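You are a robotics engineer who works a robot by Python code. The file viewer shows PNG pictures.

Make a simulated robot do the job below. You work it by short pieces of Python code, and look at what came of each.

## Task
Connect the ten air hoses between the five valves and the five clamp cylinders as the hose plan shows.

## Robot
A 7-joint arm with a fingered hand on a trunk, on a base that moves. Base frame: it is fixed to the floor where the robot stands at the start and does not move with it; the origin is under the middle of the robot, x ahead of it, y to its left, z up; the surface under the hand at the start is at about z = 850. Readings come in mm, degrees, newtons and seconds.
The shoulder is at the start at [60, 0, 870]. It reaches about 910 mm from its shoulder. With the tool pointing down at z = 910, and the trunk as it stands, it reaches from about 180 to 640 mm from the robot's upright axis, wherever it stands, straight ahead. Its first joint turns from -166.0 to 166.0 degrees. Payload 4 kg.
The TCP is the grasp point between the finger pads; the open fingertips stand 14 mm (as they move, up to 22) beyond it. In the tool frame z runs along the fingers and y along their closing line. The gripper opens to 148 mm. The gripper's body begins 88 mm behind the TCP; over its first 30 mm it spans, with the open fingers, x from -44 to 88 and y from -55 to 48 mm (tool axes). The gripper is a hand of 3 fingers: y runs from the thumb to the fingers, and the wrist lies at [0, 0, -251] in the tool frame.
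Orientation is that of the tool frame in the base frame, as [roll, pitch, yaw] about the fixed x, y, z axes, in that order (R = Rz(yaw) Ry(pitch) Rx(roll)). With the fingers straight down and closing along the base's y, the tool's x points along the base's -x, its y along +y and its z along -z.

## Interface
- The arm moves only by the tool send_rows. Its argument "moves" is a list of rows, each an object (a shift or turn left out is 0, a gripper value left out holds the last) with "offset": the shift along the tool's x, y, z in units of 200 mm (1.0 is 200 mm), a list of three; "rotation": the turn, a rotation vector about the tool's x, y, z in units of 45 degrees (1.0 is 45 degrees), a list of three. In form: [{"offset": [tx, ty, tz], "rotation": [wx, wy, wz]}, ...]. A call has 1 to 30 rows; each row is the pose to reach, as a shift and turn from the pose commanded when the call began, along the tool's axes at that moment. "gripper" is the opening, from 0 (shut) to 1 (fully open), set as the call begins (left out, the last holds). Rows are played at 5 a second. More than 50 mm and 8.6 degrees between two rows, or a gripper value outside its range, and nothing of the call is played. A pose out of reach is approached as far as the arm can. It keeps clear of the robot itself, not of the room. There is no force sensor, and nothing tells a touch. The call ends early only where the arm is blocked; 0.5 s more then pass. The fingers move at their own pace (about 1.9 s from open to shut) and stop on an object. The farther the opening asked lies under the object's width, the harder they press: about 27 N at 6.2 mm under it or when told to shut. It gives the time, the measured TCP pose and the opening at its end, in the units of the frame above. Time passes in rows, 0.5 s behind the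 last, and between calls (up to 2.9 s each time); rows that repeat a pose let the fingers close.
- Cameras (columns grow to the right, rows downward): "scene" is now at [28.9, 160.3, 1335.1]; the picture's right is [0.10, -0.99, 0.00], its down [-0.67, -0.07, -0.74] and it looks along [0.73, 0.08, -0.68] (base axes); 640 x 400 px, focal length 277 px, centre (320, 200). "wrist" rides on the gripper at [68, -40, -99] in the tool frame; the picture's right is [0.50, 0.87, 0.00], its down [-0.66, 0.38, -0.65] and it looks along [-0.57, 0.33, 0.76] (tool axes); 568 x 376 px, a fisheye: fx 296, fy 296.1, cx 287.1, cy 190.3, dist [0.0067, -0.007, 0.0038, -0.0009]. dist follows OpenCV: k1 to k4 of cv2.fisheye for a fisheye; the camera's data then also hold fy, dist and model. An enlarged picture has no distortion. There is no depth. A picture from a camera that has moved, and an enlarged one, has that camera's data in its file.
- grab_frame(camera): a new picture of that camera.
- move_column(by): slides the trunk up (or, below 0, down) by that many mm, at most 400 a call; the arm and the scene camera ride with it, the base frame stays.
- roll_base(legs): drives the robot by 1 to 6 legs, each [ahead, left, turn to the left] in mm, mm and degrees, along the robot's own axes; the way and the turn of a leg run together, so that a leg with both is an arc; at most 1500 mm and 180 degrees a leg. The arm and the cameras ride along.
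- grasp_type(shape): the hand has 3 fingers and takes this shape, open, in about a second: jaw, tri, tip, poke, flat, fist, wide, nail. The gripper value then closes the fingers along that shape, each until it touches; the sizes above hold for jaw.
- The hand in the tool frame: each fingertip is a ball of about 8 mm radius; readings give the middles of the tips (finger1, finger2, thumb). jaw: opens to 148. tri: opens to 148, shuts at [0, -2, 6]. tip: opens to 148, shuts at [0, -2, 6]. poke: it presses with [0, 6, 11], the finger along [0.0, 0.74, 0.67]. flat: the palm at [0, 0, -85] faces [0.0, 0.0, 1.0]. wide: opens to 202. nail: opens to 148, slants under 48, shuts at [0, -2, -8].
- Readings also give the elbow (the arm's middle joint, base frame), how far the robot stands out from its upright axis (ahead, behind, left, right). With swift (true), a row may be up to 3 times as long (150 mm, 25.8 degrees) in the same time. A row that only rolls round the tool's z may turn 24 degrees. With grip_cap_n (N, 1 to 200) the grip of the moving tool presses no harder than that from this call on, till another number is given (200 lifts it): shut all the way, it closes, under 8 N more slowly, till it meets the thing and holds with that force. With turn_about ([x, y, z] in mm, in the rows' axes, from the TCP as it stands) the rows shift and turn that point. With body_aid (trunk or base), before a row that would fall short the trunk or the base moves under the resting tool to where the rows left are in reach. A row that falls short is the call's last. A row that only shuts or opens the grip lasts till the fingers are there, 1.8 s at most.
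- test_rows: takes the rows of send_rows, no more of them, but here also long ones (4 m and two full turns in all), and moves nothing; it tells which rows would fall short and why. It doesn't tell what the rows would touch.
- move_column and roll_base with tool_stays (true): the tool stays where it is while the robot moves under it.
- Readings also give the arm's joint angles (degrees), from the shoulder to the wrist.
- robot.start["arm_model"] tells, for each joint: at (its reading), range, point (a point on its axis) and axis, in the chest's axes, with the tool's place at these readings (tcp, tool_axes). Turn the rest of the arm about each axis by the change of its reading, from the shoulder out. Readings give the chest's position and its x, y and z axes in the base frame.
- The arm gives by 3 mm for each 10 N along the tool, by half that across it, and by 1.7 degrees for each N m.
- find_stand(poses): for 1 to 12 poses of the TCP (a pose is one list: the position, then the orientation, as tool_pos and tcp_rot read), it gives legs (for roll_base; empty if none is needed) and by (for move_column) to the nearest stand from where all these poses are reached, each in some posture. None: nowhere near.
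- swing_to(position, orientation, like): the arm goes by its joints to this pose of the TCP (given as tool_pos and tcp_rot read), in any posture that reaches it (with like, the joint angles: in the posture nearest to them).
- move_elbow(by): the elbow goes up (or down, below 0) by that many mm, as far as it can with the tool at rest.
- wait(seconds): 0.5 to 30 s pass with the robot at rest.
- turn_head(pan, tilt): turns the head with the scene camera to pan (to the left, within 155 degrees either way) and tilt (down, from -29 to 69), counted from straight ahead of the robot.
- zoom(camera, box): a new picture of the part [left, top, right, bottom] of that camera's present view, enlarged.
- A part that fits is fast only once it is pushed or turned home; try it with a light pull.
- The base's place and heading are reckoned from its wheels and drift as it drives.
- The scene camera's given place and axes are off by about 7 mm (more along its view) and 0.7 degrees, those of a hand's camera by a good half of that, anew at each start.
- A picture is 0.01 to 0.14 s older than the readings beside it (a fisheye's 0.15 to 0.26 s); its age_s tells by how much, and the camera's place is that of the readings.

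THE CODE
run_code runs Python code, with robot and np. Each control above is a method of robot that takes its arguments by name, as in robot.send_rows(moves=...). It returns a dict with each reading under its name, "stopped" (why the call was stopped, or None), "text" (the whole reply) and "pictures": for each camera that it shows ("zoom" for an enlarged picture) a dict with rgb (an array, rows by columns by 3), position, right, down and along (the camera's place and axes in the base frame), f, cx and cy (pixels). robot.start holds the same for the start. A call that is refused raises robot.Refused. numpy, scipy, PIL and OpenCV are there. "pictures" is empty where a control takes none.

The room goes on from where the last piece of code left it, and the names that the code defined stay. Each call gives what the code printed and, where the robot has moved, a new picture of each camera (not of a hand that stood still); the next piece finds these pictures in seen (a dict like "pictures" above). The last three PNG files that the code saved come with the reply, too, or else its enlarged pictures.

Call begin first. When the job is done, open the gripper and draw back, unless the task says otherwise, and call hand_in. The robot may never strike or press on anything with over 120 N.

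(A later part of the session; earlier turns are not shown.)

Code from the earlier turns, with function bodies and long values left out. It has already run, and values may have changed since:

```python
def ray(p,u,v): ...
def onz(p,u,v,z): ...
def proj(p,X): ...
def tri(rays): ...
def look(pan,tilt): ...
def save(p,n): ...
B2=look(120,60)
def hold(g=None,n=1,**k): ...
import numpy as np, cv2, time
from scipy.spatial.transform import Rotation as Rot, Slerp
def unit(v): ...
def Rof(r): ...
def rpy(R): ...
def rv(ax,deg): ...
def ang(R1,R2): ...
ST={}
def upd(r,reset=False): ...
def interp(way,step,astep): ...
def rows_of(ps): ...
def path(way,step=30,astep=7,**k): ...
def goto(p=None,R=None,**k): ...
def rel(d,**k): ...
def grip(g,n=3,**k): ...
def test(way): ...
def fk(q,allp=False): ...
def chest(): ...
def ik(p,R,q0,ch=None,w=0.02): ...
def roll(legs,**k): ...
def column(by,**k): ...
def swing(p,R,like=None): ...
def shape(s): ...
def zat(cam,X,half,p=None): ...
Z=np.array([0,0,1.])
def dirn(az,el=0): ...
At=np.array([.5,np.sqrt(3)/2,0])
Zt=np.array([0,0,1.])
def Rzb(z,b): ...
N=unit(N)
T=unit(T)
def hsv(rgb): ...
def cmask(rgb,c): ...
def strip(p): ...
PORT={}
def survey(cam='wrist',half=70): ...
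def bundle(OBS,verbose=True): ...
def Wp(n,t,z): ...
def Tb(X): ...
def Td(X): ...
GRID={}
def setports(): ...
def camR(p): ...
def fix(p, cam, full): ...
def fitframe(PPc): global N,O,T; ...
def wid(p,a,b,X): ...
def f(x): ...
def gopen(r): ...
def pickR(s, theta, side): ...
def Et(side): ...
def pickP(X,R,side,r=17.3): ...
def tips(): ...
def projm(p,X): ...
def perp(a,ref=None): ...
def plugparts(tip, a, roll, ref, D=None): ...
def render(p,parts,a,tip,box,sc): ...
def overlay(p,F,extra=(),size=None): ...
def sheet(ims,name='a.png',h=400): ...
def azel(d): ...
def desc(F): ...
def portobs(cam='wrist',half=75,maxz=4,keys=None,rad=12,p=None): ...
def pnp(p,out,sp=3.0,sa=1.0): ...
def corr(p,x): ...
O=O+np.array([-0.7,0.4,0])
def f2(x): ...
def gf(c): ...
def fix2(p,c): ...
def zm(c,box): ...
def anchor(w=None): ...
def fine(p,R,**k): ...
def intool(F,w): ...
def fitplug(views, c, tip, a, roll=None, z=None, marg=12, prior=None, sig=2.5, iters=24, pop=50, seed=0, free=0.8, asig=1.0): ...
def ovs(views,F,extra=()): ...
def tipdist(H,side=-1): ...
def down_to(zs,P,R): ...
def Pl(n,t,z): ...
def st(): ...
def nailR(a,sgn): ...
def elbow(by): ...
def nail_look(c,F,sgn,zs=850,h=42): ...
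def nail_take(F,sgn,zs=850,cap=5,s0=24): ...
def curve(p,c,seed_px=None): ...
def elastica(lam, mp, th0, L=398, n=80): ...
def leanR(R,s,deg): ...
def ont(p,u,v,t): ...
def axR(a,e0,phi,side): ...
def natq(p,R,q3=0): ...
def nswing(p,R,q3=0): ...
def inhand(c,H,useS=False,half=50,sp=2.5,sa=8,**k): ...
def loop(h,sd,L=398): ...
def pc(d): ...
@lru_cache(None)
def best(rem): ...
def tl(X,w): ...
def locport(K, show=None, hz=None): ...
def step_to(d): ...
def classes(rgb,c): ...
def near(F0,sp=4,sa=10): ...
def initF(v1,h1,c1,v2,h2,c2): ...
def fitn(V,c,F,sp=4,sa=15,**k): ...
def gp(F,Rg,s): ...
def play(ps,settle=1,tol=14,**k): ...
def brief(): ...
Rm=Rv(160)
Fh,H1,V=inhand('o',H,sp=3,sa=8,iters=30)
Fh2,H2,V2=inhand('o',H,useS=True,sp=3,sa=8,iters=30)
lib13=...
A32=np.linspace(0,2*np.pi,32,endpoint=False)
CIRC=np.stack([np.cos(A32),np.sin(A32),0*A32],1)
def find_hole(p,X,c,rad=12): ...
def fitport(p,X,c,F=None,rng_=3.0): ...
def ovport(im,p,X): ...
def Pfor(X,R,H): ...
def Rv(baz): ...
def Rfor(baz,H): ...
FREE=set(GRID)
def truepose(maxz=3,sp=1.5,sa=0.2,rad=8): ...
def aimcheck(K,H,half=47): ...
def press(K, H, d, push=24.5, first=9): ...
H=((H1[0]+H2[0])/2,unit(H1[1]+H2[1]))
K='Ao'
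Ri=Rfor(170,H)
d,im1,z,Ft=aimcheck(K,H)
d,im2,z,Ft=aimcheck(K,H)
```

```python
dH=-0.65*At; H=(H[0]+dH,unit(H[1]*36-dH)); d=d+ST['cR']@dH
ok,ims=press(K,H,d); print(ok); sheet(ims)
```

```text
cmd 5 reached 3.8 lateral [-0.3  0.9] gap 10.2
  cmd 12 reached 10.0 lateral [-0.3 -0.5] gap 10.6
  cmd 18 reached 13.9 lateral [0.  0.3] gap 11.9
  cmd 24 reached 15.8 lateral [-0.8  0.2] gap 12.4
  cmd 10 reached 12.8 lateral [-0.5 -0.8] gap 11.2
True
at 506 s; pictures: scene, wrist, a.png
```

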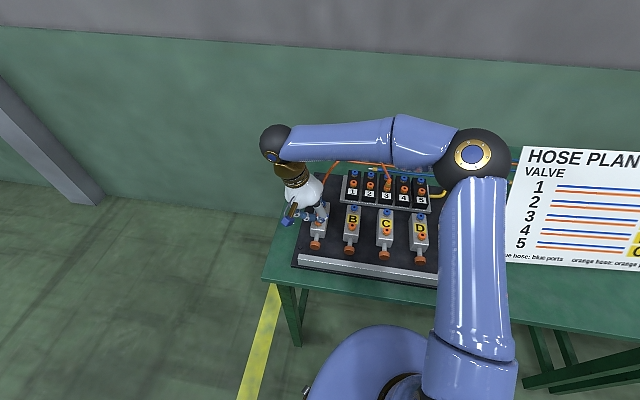

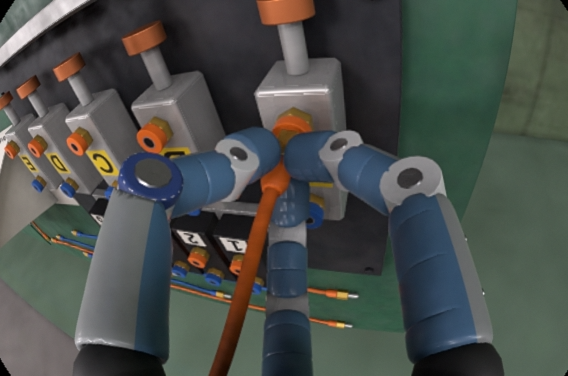

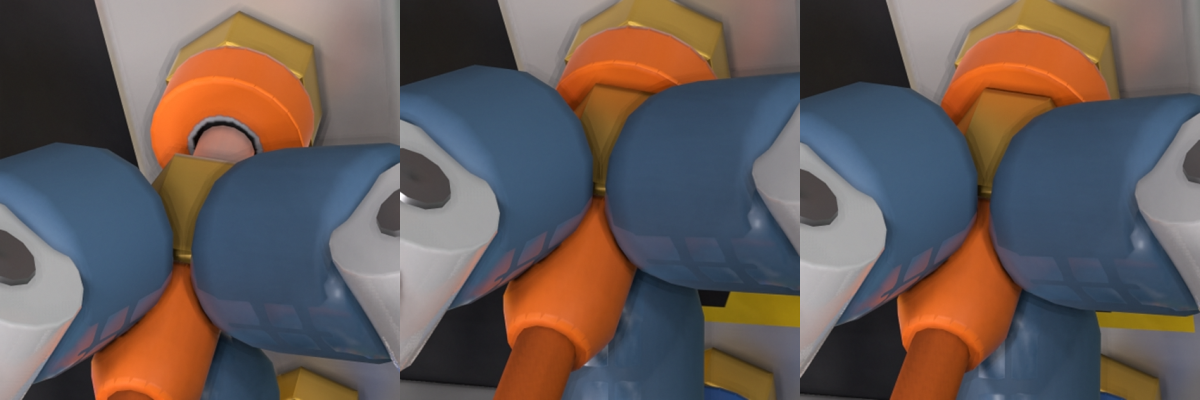

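```python
lib14=r'''
def release(side=-1,out=45,up=130):
    R=ST['cR']; e=R@Et(side); e=unit([e[0],e[1],0])
    grip(gopen(21),4); p=ST['cp']
    path([(p+20*Z+6*e,R),(p+55*Z+out*e,R),(p+up*Z+(out+15)*e,R)],step=10)
'''
open('lib14.py','w').write(lib14); exec(lib14); FREE.discard('Ao')
release(); brief()
goto(Wp(450,720,1150),Rv(200),settle=2)
robot.turn_head(pan=0,tilt=48); A=gf('scene'); w=gf('wrist')
zs=zat('scene',Wp(640,560,930),80,A); zw=zat('wrist',Wp(640,560,930),110,w); sheet([zs['rgb'],zw['rgb']],h=500)
```

```text
t 512.0 tcp [ 526.1  715.1 1069. ] err [ 0.2  1.9 -2. ] gap 26.3 q [ -8  46  73  76 -53 102  25] base [ 95. 408.] hd -0.4 chest 1065
at 515 s; pictures: scene, wrist, a.png
```

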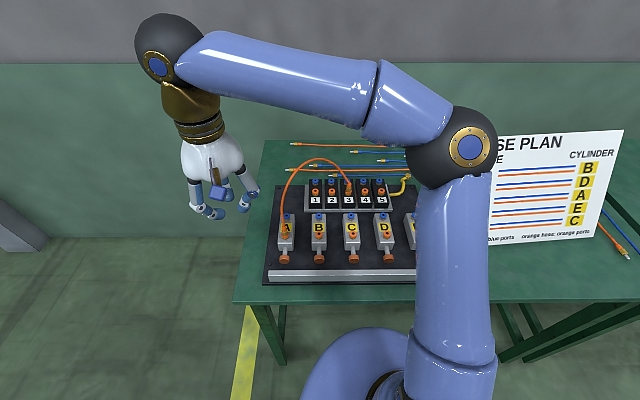

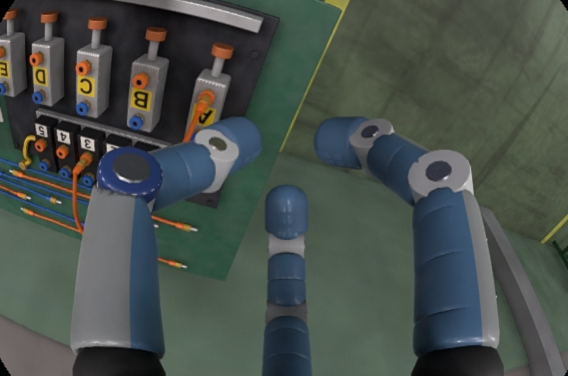

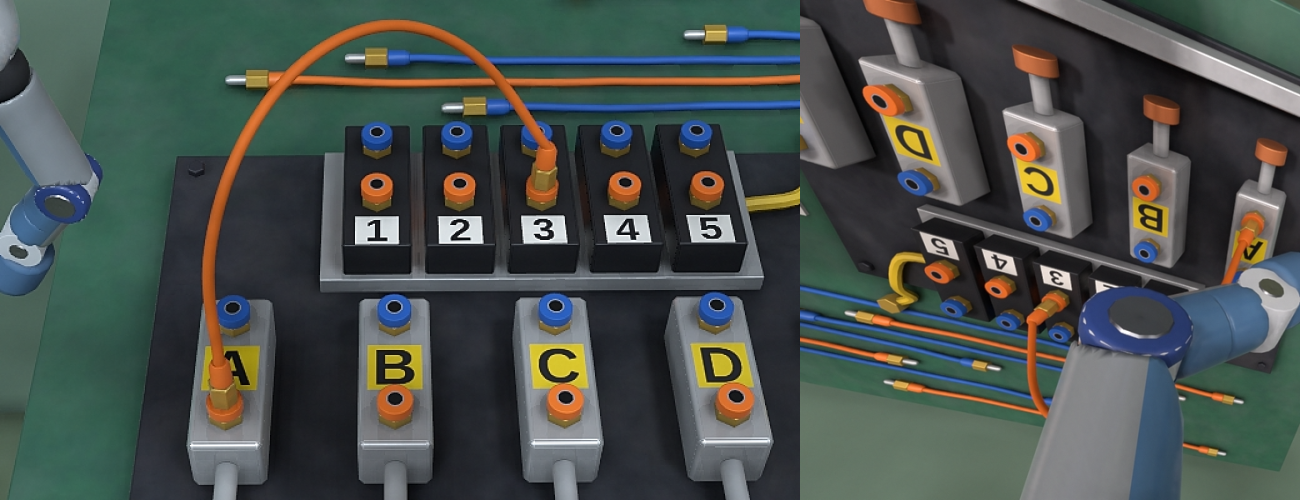

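```python
B2c=fix(B2,'scene',B2)
for n,a in dict(stoolleg=(183,271),stoolleg2=(98,250),rack1=(226,222),rack2=(262,146),pillar=(510,109),wall=(535,190),tleg=(424,285)).items(): print(n,Tb(onz(B2c,*a,0)))
print('stool top',Tb(onz(B2c,150,157,450)),Tb(onz(B2c,103,222,450)))
print('wall',Tb(onz(A,200,234,0)),Tb(onz(A,80,234,0)),'pillar',Tb(onz(A,45,250,0)))
goto(Wp(420,520,1250),Rv(200)); nswing(Wp(420,440,1280),Rv(200))
B=look(85,50); save(B,'a.png'); B=look(50,45)
```

```text
stoolleg [-898.8  480.2    0. ]
stoolleg2 [-1452.1   480.4     0. ]
rack1 [-779.8  827.7   -0. ]
rack2 [-763.5 1472.7    0. ]
pillar [1080.2 2310.7    0. ]
wall [1162.2 1528.5    0. ]
tleg [457.5 716.    0. ]
stool top [-1098.7   916.5   450. ] [-1110.    531.2   450. ]
wall [1189.5 1348.     0. ] [1194.  2141.7    0. ] pillar [1072.3 2292.9    0. ]
like [ -1.7 -12.1   4.5  85.1   1.  106.9 -74. ] 0.0
t 519.9 tcp [ 420.2  441.4 1279. ] err [0. 0. 0.] gap 26.4 q [ -2 -12   4  85   1 107 -74] base [ 95. 408.] hd -0.4 chest 1065
at 523 s; pictures: scene, wrist, a.png
```

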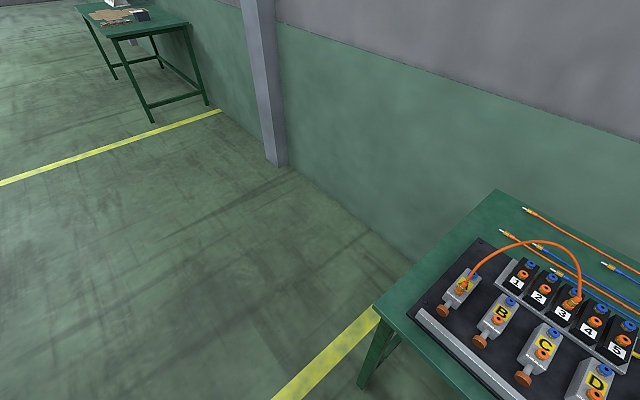

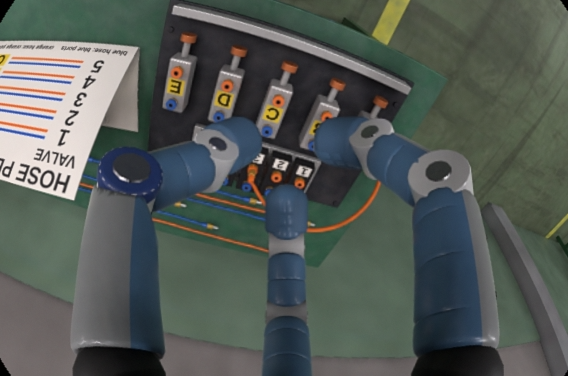

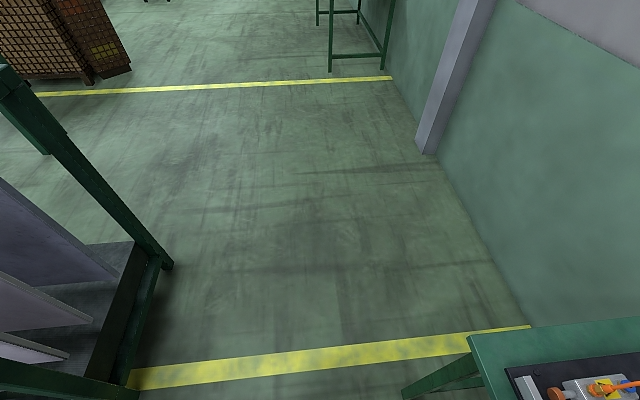

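```python
lib15=r'''
def fitframe(PPc):
    global O,N,T
    old=Wp(650,470,0); a0=np.degrees(np.arctan2(N[1],N[0]))
    G=np.array([GRID[k][:2] for k in PPc]); P=np.array([PPc[k][:2] for k in PPc])
    g,p=G-G.mean(0),P-P.mean(0); a=np.arctan2(np.sum(g[:,0]*p[:,1]-g[:,1]*p[:,0]),np.sum(g*p))
    if np.ptp(G,axis=0).max()<80: a=np.radians(a0)
    N=np.array([np.cos(a),np.sin(a),0]);T=np.array([-np.sin(a),np.cos(a),0])
    O=np.r_[P.mean(0),0]-G.mean(0)[0]*N-G.mean(0)[1]*T; setports()
    print('frame from',len(PPc),'shift',Td(Wp(650,470,0)-old)[:2],'turn %.2f'%(np.degrees(a)-a0),'res %.2f'%max(np.linalg.norm((PORT[k]-PPc[k])[:2]) for k in PPc))
def headto(X):
    x,y,h=ST['r']['robot x, y, heading']; c,C=chest(); d=np.array(X)-(c+C@[0,158,463])
    pan=(np.degrees(np.arctan2(d[1],d[0]))-h+180)%360-180; tilt=np.degrees(np.arctan2(-d[2],np.hypot(d[0],d[1])))
    robot.turn_head(pan=float(np.clip(pan,-150,150)),tilt=float(np.clip(tilt,-25,68))); return gf('scene')
def reloc(cam='scene',rad=22):
    p=headto(Wp(650,470,916)) if cam=='scene' else None
    p,out=portobs(cam,half=50 if cam=='scene' else 70,maxz=5,keys=sorted(FREE),rad=rad,p=p)
    PPc={k:o+d*(916-o[2])/d[2] for k,(o,d) in out.items()}
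    if len(PPc)>=1: fitframe(PPc)
    else: print('no ports seen')
    return p
def basepose():
    x,y,h=ST['r']['robot x, y, heading']; return np.r_[Tb([x,y,0])[:2],h-np.degrees(np.arctan2(N[1],N[0]))]
def base_to(n,t,hd=None,**k):
    b=basepose(); h=np.radians(b[2]); d=np.array([n,t])-b[:2]
    legs=[[d[0]*np.cos(h)+d[1]*np.sin(h),-d[0]*np.sin(h)+d[1]*np.cos(h),0]]
    if np.hypot(*d)<3: legs=[]
    if hd is not None and abs(hd-b[2])>0.7: legs.append([0,0,hd-b[2]])
    if legs: roll(legs,**k)
def chest_to(z,**k):
    for i in range(3):
        d=z-ST['r']['chest position'][2]; lo,hi=ST['r']['trunk travel left (down, up)']; d=float(np.clip(d,max(lo,-400),min(hi,400)))
        if abs(d)<12: break
        column(d,**k)
'''
open('lib15.py','w').write(lib15); exec(lib15)
chest_to(1140); base_to(95,1130,-90); base_to(640,1130); reloc(); base_to(640,1050,-90); A=reloc()
```

```text
t 533.8 tcp [ 120.3  820.  1353.7] err [0. 0. 0.] gap 26.4 q [ -3 -12   4  85   1 107 -74] base [  97.4 1145.5] hd -92.7 chest 1140 
t 538.0 tcp [ 710.8  804.5 1353.9] err [0. 0. 0.] gap 26.4 q [ -3 -12   4  85   1 107 -74] base [ 690.  1125.1] hd -92.2 chest 1139 
frame from 14 shift [-5.2 -2.7] turn -0.84 res 0.50
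t 541.4 tcp [ 675.   726.2 1354.6] err [0. 0. 0.] gap 26.4 q [ -3 -12   4  85   1 107 -74] base [ 636.3 1050.4] hd -89.8 chest 1139 
frame from 18 shift [-0.8 -0.9] turn -0.04 res 0.37
at 542 s; pictures: scene, wrist, 1000_zoom.png, 1001_zoom.png, 1002_zoom.png
```

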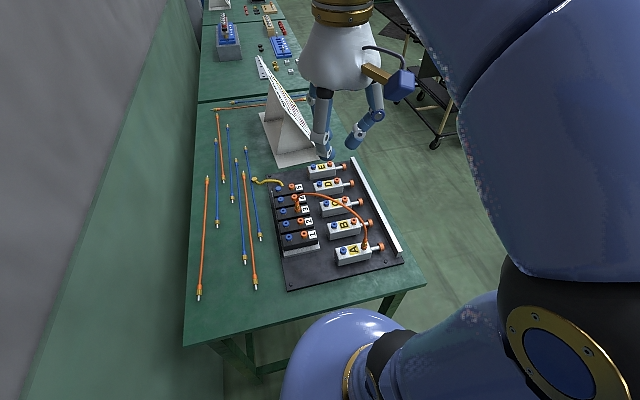

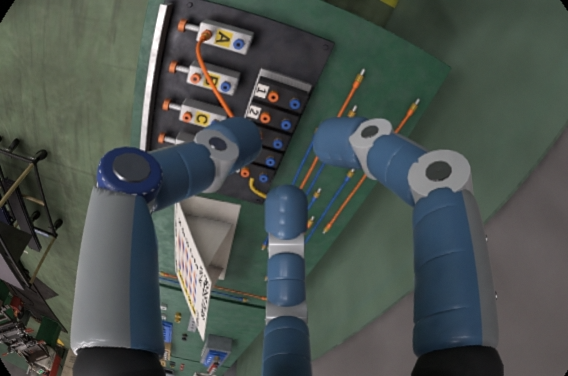

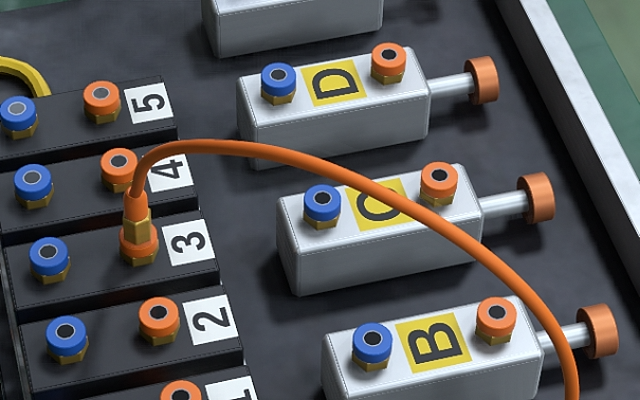

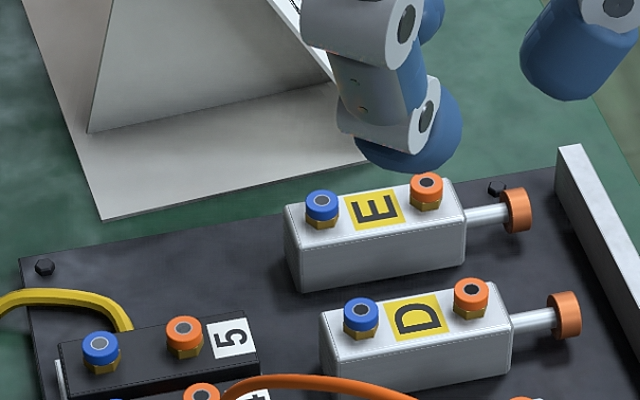

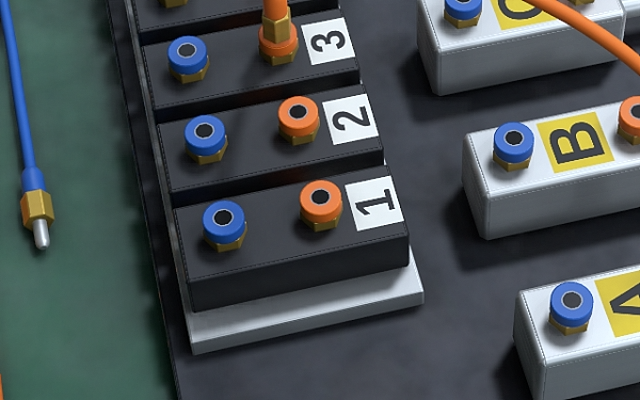

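```python
F=dict(tip=Wp(865,681,856.7),a=dirn(-91)); sg=-1
shape('nail'); grip(gopen(22),grip_cap_n=5)
Rn=nailR(F['a'],sg)
goto(Wp(820,720,1250),Rn); nswing(Wp(860,680,1050),Rn,q3=10)
F,im=nail_look('o',F,sg,h=50); sheet([im])
```

```text
like [ -31.5   10.8    4.6  115.5   -1.1   53.7 -112.3] 0.0
t 549.9 tcp [ 859.3  680.1 1050.3] err [0. 0. 0.] gap 29.6 q [ -29   11    7  116   -1   54 -112] base [ 636.7 1051.5] hd -89.7 chest 1139 
tip [866.  682.6 856.7] hosedir az,el [-90.6   0. ] score 415
at 552 s; pictures: scene, wrist, a.png
```

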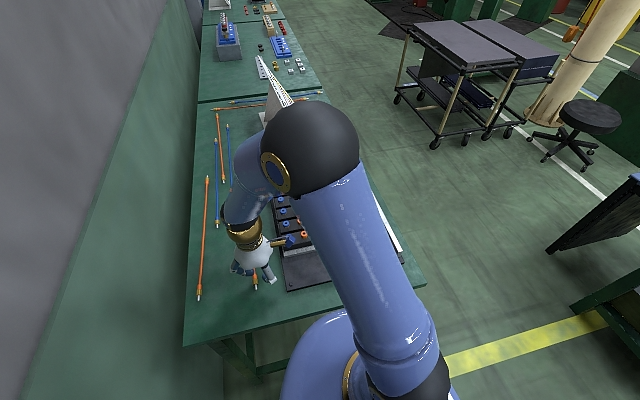

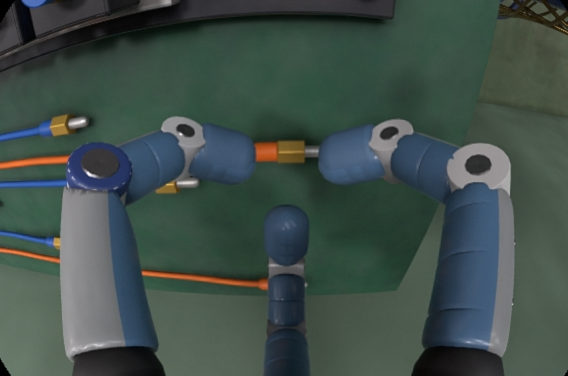

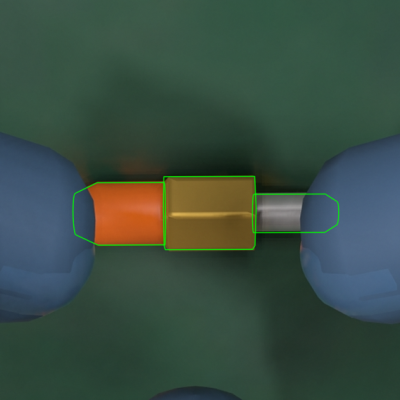

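```python
lib16=r'''
def holding(lo=9):
    if ST['r']['finger_gap']<lo: raise RuntimeError('hand is empty, gap %s'%ST['r']['finger_gap'])
def to_hang(sg,via=(850,745),zt=1335):
    Rs=nailR(dirn(180),sg); R=ST['cR']; p=Tb(ST['cp'])
    path([(Wp(p[0],p[1],1050),R),(Wp((p[0]+via[0])/2,max(p[1],680),zt),R),(Wp(via[0]+20,via[1],zt),R)],step=18); holding()
    path([(Wp(via[0],760,zt),Rs),(Wp(430,755,zt),Rs),(Wp(415,742,1260),Rs)],step=20,astep=5,settle=3); holding(); brief()
def drape(sg,nend=764):
    Rs=nailR(dirn(180),sg); way=[(Wp(425,742,1200),Rs)]; R0=nend-394
    for al,R_ in [(65,R0-32),(50,R0-26),(35,R0-20),(20,R0-14),(8,R0-8)]:
        way.append((Wp(394+R_*np.cos(np.radians(al)),742,850+R_*np.sin(np.radians(al))),Rs))
    way.append((Wp(nend,742,870),Rs))
    path(way,step=16,settle=2); holding(); anchor()
    goto(Wp(nend,742,853),step=6); grip(gopen(23),5); rel([0,0,60],step=15)
'''
open('lib16.py','w').write(lib16); exec(lib16)
ok,im=nail_take(F,sg); holding(); grip(0,3,grip_cap_n=9)
to_hang(sg); w=gf('wrist'); A=headto(Wp(380,742,950)); sheet([im,zat('wrist',w['toolp']+10*Z,70,w)['rgb']])
```

```text
gap 29.7 r [21.8 23.3 21.9] z [-7.7 -7.6 -7.6] tcp [860.2 659.9 849.7] err [-0.5  1.2  1.7]
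gap 14.8 r [12.1 15.2 15.1] z [-9.7 -9.5 -9. ] tcp [860.2 660.7 872.1] err [-0.5  2.   0.1]
t 576.1 tcp [ 412.   743.9 1263.7] err [-3.   1.9  3.7] gap 12.4 q [-11  -7 -48  94  -5  90 -97] base [ 636.7 1051.5] hd -89.7 chest 1139
at 580 s; pictures: scene, wrist, a.png
```

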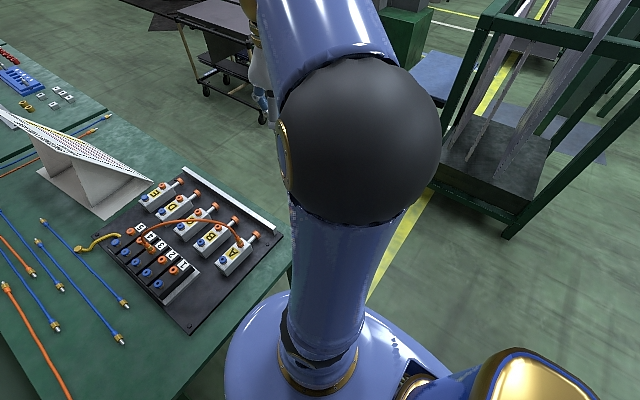

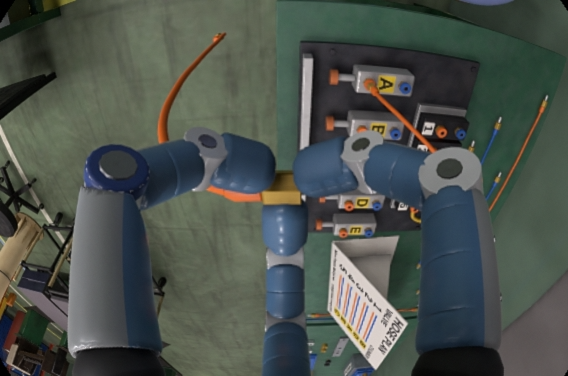

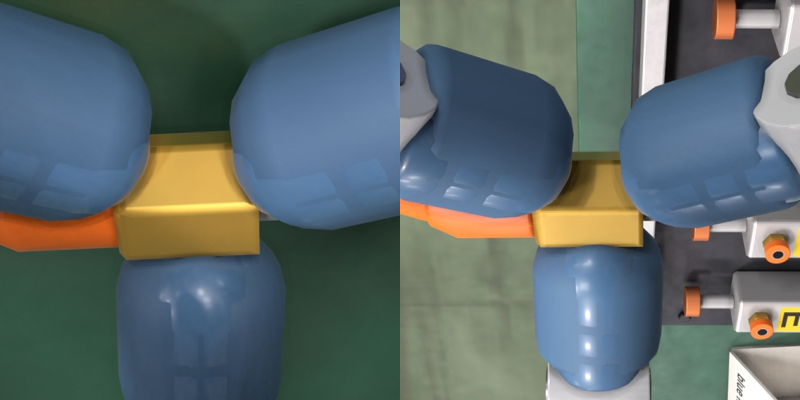

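```python
drape(sg); brief()
shape('jaw'); grip(gopen(26),grip_cap_n=8)
path([(Wp(720,760,1020),None),(Wp(400,770,1020),Rv(150))]); brief()
A=headto(Wp(400,742,850)); zt1=zat('scene',Wp(350,735,810),35,A)
goto(Wp(330,760,880),Rv(120),settle=2); w=anchor(); brief()
zt2=zat('wrist',Wp(350,735,810),70,w); sheet([zt1['rgb'],zt2['rgb']])
```

```text
t 597.9 tcp [763.8 741.3 913.3] err [-0.2 -0.7  0.3] gap 32.1 q [-33  16  -7 143   6  21 -39] base [ 636.7 1051.5] hd -89.7 chest 1140 
t 605.8 tcp [ 400.2  771.1 1019.7] err [ 0.2  1.1 -0.3] gap 35.3 q [  11    7  -38  129    6   46 -173] base [ 636.7 1051.5] hd -89.7 chest 1139 
t 608.6 tcp [332.4 762.8 878.4] err [-0.5  0.   0.2] gap 35.4 q [  44   33  -11  122   14   26 -155] base [ 636.8 1051.5] hd -89.7 chest 1140
at 609 s; pictures: scene, wrist, a.png
```

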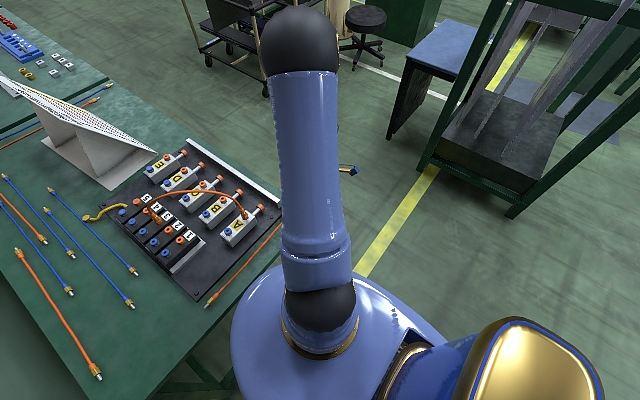

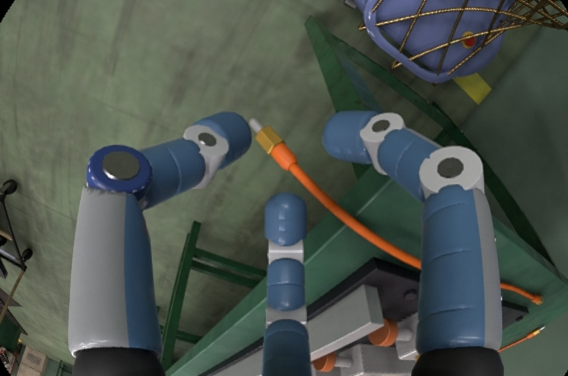

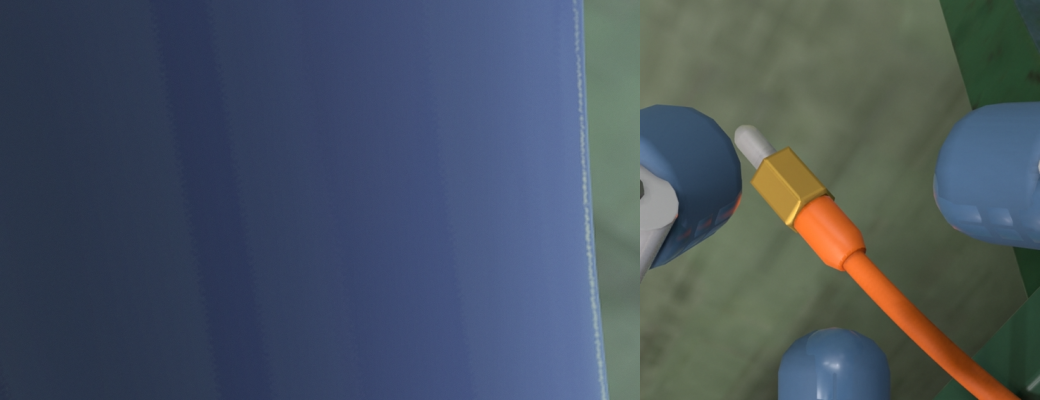

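```python
lib17=r'''
def ont(p,u,v,t):
    o,d=ray(p,u,v); return o+d*(t-Tb(o)[1])/(d@T)
def from1(p,tp,cl,t):
    A_,B_=ont(p,*tp,t),ont(p,*cl,t); print('from1',Tb(A_),azel(B_-A_),'len %.1f'%np.linalg.norm(B_-A_)); return dict(tip=A_,a=unit(B_-A_))
def gp(F,Rg,s): return F['tip']+s*F['a']-6*Rg[:,2]
'''
open('lib17.py','w').write(lib17); exec(lib17)
k=568/400
F=from1(zt2,(103*k,130*k),(213*k,260*k),738); F=fitn([zt2],'o',F,sp=10,sa=15,iters=35)
side=-1; e0=dirn(180); Rg=axR(F['a'],e0+Z,28,side); print(azel(Rg[:,2]))
rel([0,0,90]); nswing(Wp(300,740,950),Rg,q3=10)
P=gp(F,Rg,30); E=Rg@Et(side)
goto(P+25*E-50*Rg[:,2],Rg,settle=2); w=anchor(); brief()
zt3=zat('wrist',F['tip']+25*F['a'],60,w); F=fitn([zt3,zt2],'o',F,sp=5,sa=10); sheet(ovs([zt3,zt2],F))
```

```text
from1 [321.8 738.  800.7] [-0.  46.9] len 44.1
tip [322.6 734.1 794.5] hosedir az,el [ 4.1 49.4] score 429
[-169.6  -77.3]
like [ 51.8  21.5   2.1 123.7 -17.2  24.6 113.5] 0.0
t 614.0 tcp [300.5 739.5 949.5] err [0. 0. 0.] gap 35.4 q [ 48  22  -2 124 -13  24 110] base [ 636.7 1051.5] hd -89.7 chest 1140 
t 615.1 tcp [331.8 739.2 878. ] err [0.  0.3 0.1] gap 35.4 q [ 39  31  -8 129 -15  10 118] base [ 636.7 1051.5] hd -89.7 chest 1140 
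tip [322.9 732.5 790.5] hosedir az,el [ 1.3 46.9] score 698
at 615 s; pictures: scene, wrist, a.png
```

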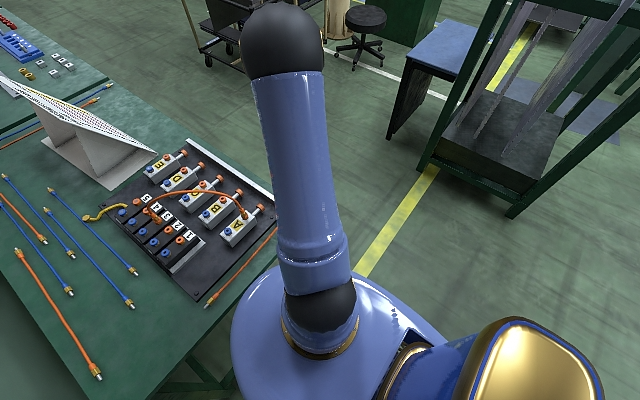

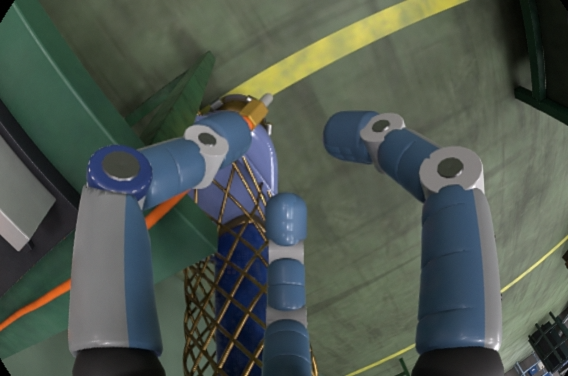

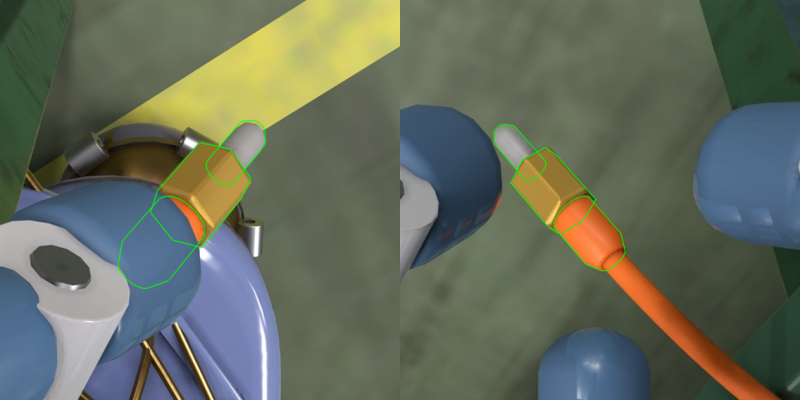

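```python
lib18=r'''
def take(c,F,Rg,side,s=29,V0=(),cap=19):
    E=Rg@Et(side); grip(gopen(20),2,grip_cap_n=8)
    goto(gp(F,Rg,s)+15*E-3*Rg[:,2],Rg,step=10,settle=2); w=anchor()
    z=zat('wrist',F['tip']+25*F['a'],55,w); F=fitn([z]+list(V0),c,F,sp=3,sa=5,free=1.2); ims=[overlay(z,F)]
    goto(gp(F,Rg,s)-1.0*E,Rg,step=5,settle=2); w=st(); H=intool(F,w)
    if np.linalg.norm(w['toolp']-ST['cp'])>3.3:
        print('blocked'); return None,ims+[zat('wrist',F['tip']+25*F['a'],55,w)['rgb']]
    grip(0,6,grip_cap_n=8); grip(0,6,grip_cap_n=cap); w=st()
    a=unit(H[1]*0.6-0.4*Zt); H=(6*Zt-(s+1)*a,a)
    Fh,H,V=inhand(c,H,sp=3,sa=8); print(tipdist(H,side)); return H,ims+ovs(V,Fh)
'''
open('lib18.py','w').write(lib18); exec(lib18)
chest_to(1010,tool_stays=True); brief()
Rg=axR(F['a'],e0+Z,30,side); goto(None,Rg)
H,ims=take('o',F,Rg,side,V0=[zt2]); sheet(ims); brief()
```

```text
t 617.6 tcp [330.4 738.7 878.4] err [0. 0. 0.] gap 35.4 q [ 46  11  -1 125 -12  33 112] base [ 636.7 1051.5] hd -89.7 chest 1009 
tip [320.3 731.5 789.1] hosedir az,el [ 0.6 46.6] score 853
gap 24.0 r [20.  20.  20.1] z [6.6 6.2 5.6] tcp [342.6 732.9 816.8] err [-0.   1.1  1. ]
gap 8.8 r [11.1 11.9 10.2] z [4.3 5.2 4.8] tcp [342.6 732.8 816.7] err [-0.   1.   0.9]
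tip [324.6 734.6 786.6] hosedir az,el [-1.1 56.5] score 191 | in tool [ 8.2  7.5 33.3] [-0.291, -0.201, -0.935] phi 20.7
s [27.1 32.1 32.7] up [10.5 -6.2 -5.2] lat [ -1.9   8.6 -10.1] d [10.6 10.6 11.4]
t 625.4 tcp [341.9 734.1 816.5] err [-0.7  2.3  0.8] gap 8.8 q [ 40  19  -4 128 -18  24 122] base [ 636.7 1051.5] hd -89.7 chest 1009
at 625 s; pictures: scene, wrist, a.png
```

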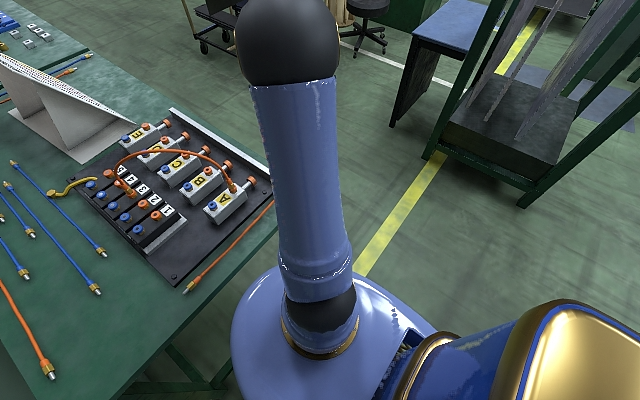

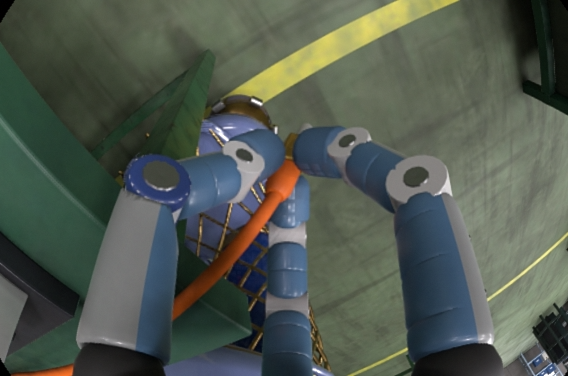

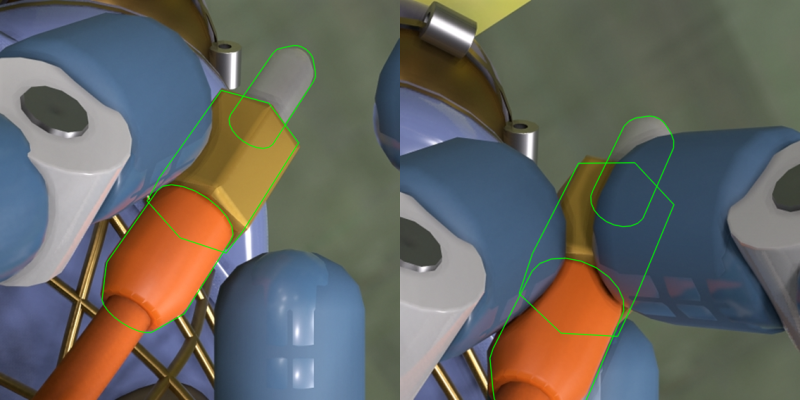

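```python
path([(Wp(335,733,900),None),(Wp(420,738,1000),Rv(240))],step=15); chest_to(1140); brief()
goto(Wp(520,742,1130),Rv(270),settle=2); headto(Wp(520,742,1100))
Fh,H1,V=inhand('o',H,sp=3,sa=8,iters=30,useS=True); print(tipdist(H1)); sheet(ovs(V,Fh))
path([(Wp(470,745,1290),Rv(270)),(Wp(400,745,1290),Rv(330)),(Wp(420,700,1290),Rv(60)),(Wp(455,600,1260),Rv(60))],step=18,astep=6,settle=3); holding(7); brief()
A=headto(Wp(420,580,950))
```

```text
t 631.4 tcp [ 421.8  738.4 1131.2] err [0. 0. 0.] gap 9.3 q [ 43  -3   2 116   0  66 109] base [ 636.7 1051.5] hd -89.7 chest 1139 
tip [ 510.6  736.3 1097.8] hosedir az,el [47.3 64.2] score 22 | in tool [12.2  4.2 32. ] [-0.426, -0.095, -0.9] phi 25.9
s [25.8 33.6 31.2] up [10.1 -5.4 -5.7] lat [ -1.9   8.6 -10. ] d [10.3 10.1 11.5]
t 645.3 tcp [ 453.3  601.1 1263.4] err [-1.7  1.1  3.4] gap 9.2 q [ 24  13  -1  74   0  93 -56] base [ 636.7 1051.5] hd -89.7 chest 1139
at 647 s; pictures: scene, wrist, a.png
```

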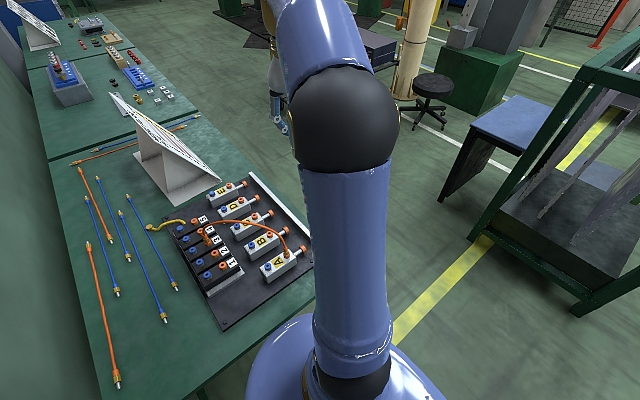

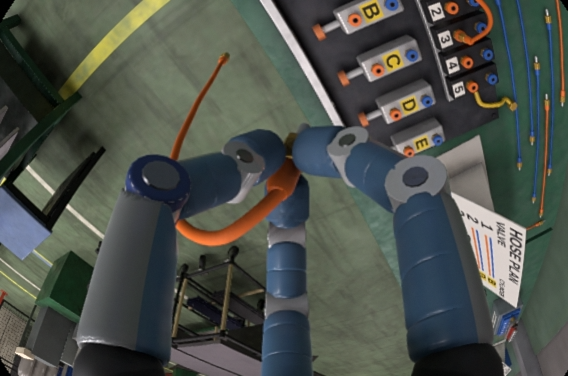

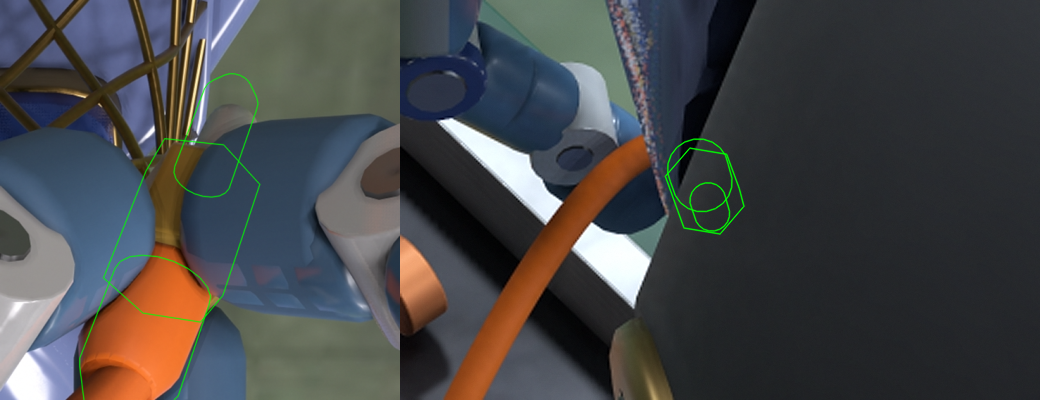

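```python
nswing(ST['cp'],ST['cR'],q3=60); print(Tb(ST['r']['elbow']))
A=headto(ST['p']); 
Fh,H1,V=inhand('o',H,sp=3,sa=8,iters=30,half=55); print(tipdist(H1)); zs=zat('scene',Fh['tip']+20*Fh['a'],28)
sheet(ovs(V,Fh)+[overlay(zs,Fh)],h=500)
```

```text
like [ 59.9  16.6  46.4  74.7 -12.   93.6 -45.5] 0.0
t 648.4 tcp [ 454.8  599.1 1260. ] err [0. 0. 0.] gap 9.2 q [ 56  16  42  75 -10  94 -46] base [ 636.7 1051.5] hd -89.7 chest 1140 
[ 553.5  903.2 1456.9]
tip [ 466.3  597.9 1227.2] hosedir az,el [179.8  69.4] score 157 | in tool [ 8.1  6.9 32.8] [-0.306, -0.177, -0.935] phi 20.7
s [26.4 31.3 31.8] up [10.7 -5.3 -5. ] lat [ -2.3   8.  -10.5] d [10.9  9.6 11.6]
at 650 s; pictures: scene, wrist, a.png
```

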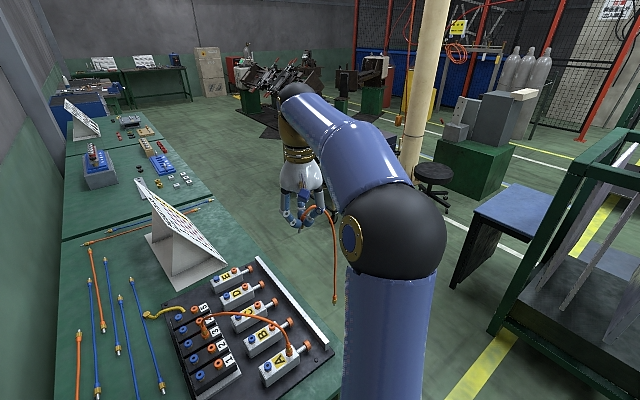

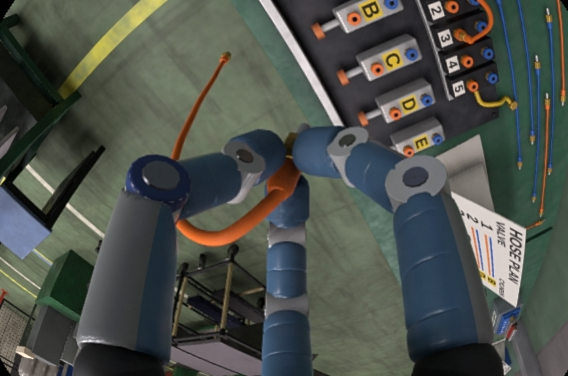

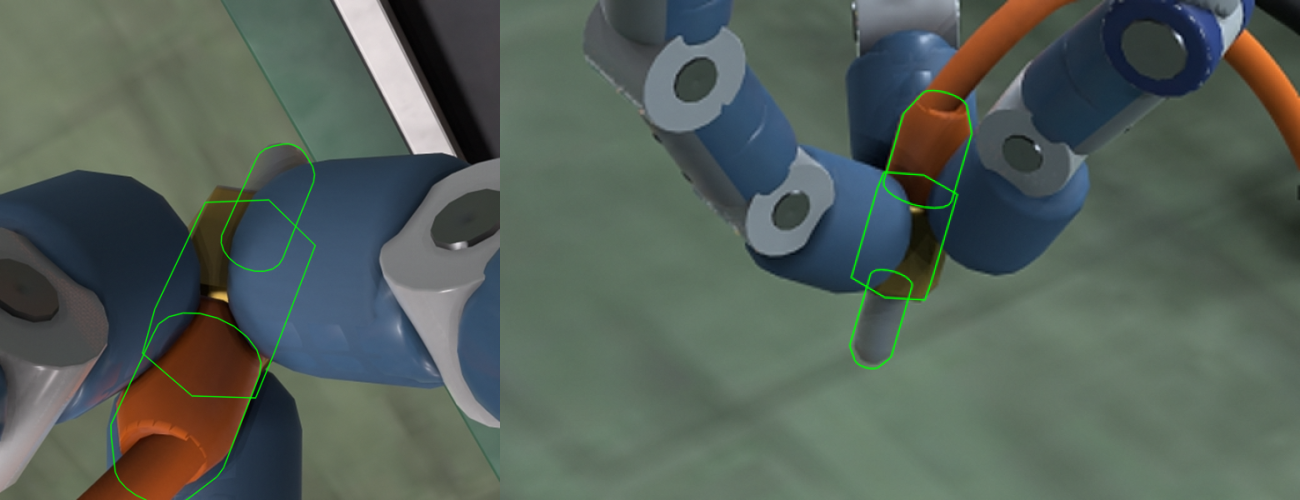

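```python
Fh,H,V=inhand('o',H1,sp=2,sa=5,iters=30,half=55,useS=True); print(tipdist(H))
K='Bo'; Ri=Rfor(320,H); print(azel(Ri[:,2]),natq(Pfor(PORT[K],Ri,H),Ri))
way=[(Wp(450,580,1130),Rv(60)),(Wp(455,570,1040),Rv(50)),(Pfor(Wp(490,565,975),Rfor(10,H),H),Rfor(10,H)),(Pfor(Wp(520,562,950),Ri,H),Ri),(Pfor(PORT[K]+22*Z,Ri,H),Ri)]
path(way,step=14,astep=6,settle=2); brief(); anchor()
d,im1,z,Ft=aimcheck(K,H); A=headto(PORT[K]); zs=zat('scene',PORT[K]+60*Z,70,A)
sheet([im1,zs['rgb']],h=500)
```

```text
tip [ 466.4  598.1 1227.5] hosedir az,el [179.   69.6] score 291 | in tool [ 8.2  6.8 32.5] [-0.3, -0.18, -0.937] phi 20.5
s [26.2 30.9 31.6] up [10.4 -5.6 -5.3] lat [ -2.    8.3 -10.2] d [10.6 10.  11.5]
[ 79.1 -69.5] (array([  2.9,  43.2, -13. ,  87.2,   8.2,  71.2,  51.9]), np.float64(0.0088078426602451))
t 659.6 tcp [548.8 559.  970.4] err [-0.3 -1.5 -1.7] gap 8.5 q [ 23  41  16  87 -10  74  66] base [ 636.7 1051.5] hd -89.7 chest 1140 
aim Bo ports 3 pnp [-1.  -2.3  0. ] ring shift [0.1 0. ] (261) tip-hole [-1.5 -4.5 20.7] tilt 0.6
at 662 s; pictures: scene, wrist, a.png
```

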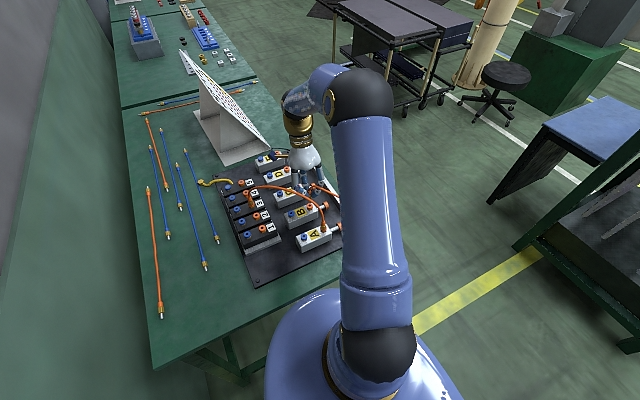

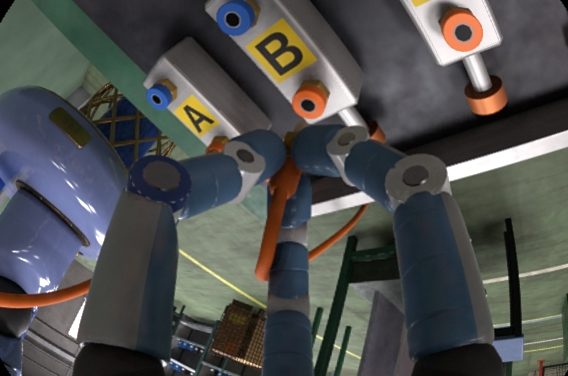

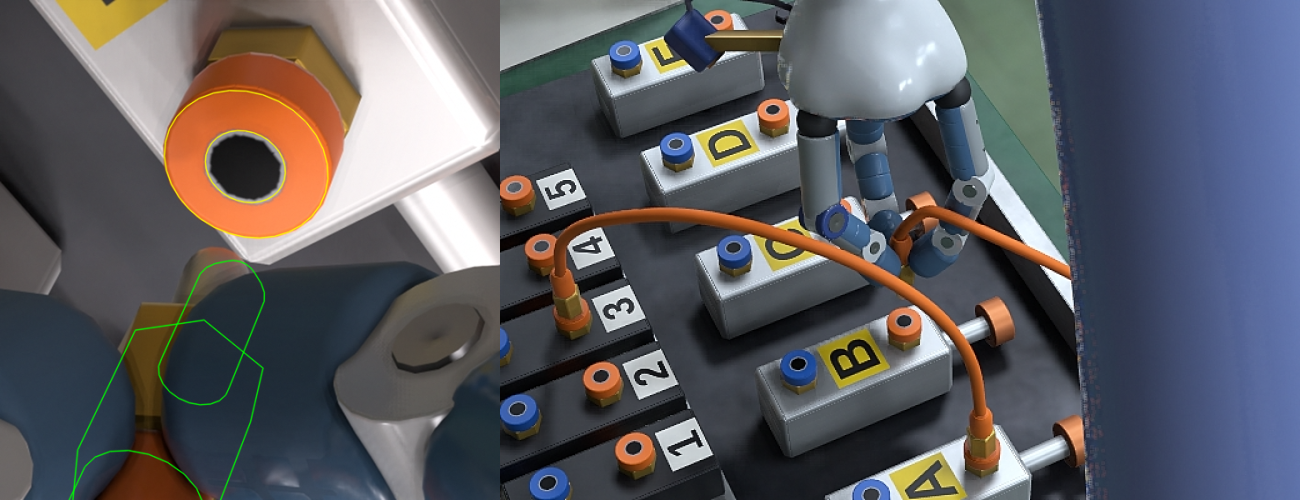

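```python
lib19=r'''
def refit(K,H,useS=False,sp=0.8,sa=7):
    w=gf('wrist'); t=w['toolp']+w['toolR']@H[0]; a=w['toolR']@H[1]
    z=zat('wrist',t+20*a,52,w); m=np.zeros(z['rgb'].shape[:2],np.uint8)
    # leave out the target port's ring, which has the hose's colour
    V=[z]
    if useS: V.append(zat('scene',t+16*a,27))
    F=fitplug(V,K[1],t,a,prior=near(dict(tip=t,a=a),sp,sa),sig=1.0,iters=28); H2=intool(F,w)
    print('refit tip moved',H2[0]-H[0],'turn %.1f'%np.degrees(np.arccos(min(1,H2[1]@H[1]))),'phi %.1f'%np.degrees(np.arccos(-H2[1][2])),'score %.0f'%F['score'])
    return H2,ovs(V,F)
def aimto(K,H,h,d=None):
    # turn the plug upright about its tip and put the tip h above the hole
    if d is None: d=aimcheck(K,H)[0]
    w=gf('wrist'); a=w['toolR']@H[1]; ax=np.cross(a,Z); D=Rot.from_rotvec(ax).as_matrix()
    tip=ST['cp']+ST['cR']@H[0]-d+h*Z; R=D@ST['cR']
    goto(tip-R@H[0],R,step=5,astep=3,settle=2)
'''
open('lib19.py','w').write(lib19); exec(lib19)
H,ims=refit(K,H,useS=True); sheet(ims,'a.png')
aimto(K,H,12); H,ims=refit(K,H); aimto(K,H,4.5)
d,im2,z,Ft=aimcheck(K,H); zs=zat('scene',PORT[K]+12*Z,27); sheet(ims+[im2,overlay(zs,Ft,[PORT[K]])],'b.png',h=450)
```

```text
refit tip moved [ 2.   1.3 -0.8] turn 3.9 phi 24.3 score 147
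aim Bo ports 3 pnp [-1.  -2.3  0. ] ring shift [0. 0.] (260) tip-hole [-2.  -7.  20.7] tilt 4.3
refit tip moved [0.1 0.3 0. ] turn 0.6 phi 24.2 score 127
aim Bo ports 3 pnp [-0.8 -2.5  0.3] ring shift [0. 0.] (258) tip-hole [-0.6 -0.7 12.5] tilt 0.4
aim Bo ports 2 pnp [-0.4 -1.2  0.2] ring shift [-0.1 -0. ] (188) tip-hole [ 0.4 -0.8  4.1] tilt 0.3
at 665 s; pictures: scene, wrist, a.png, b.png
```

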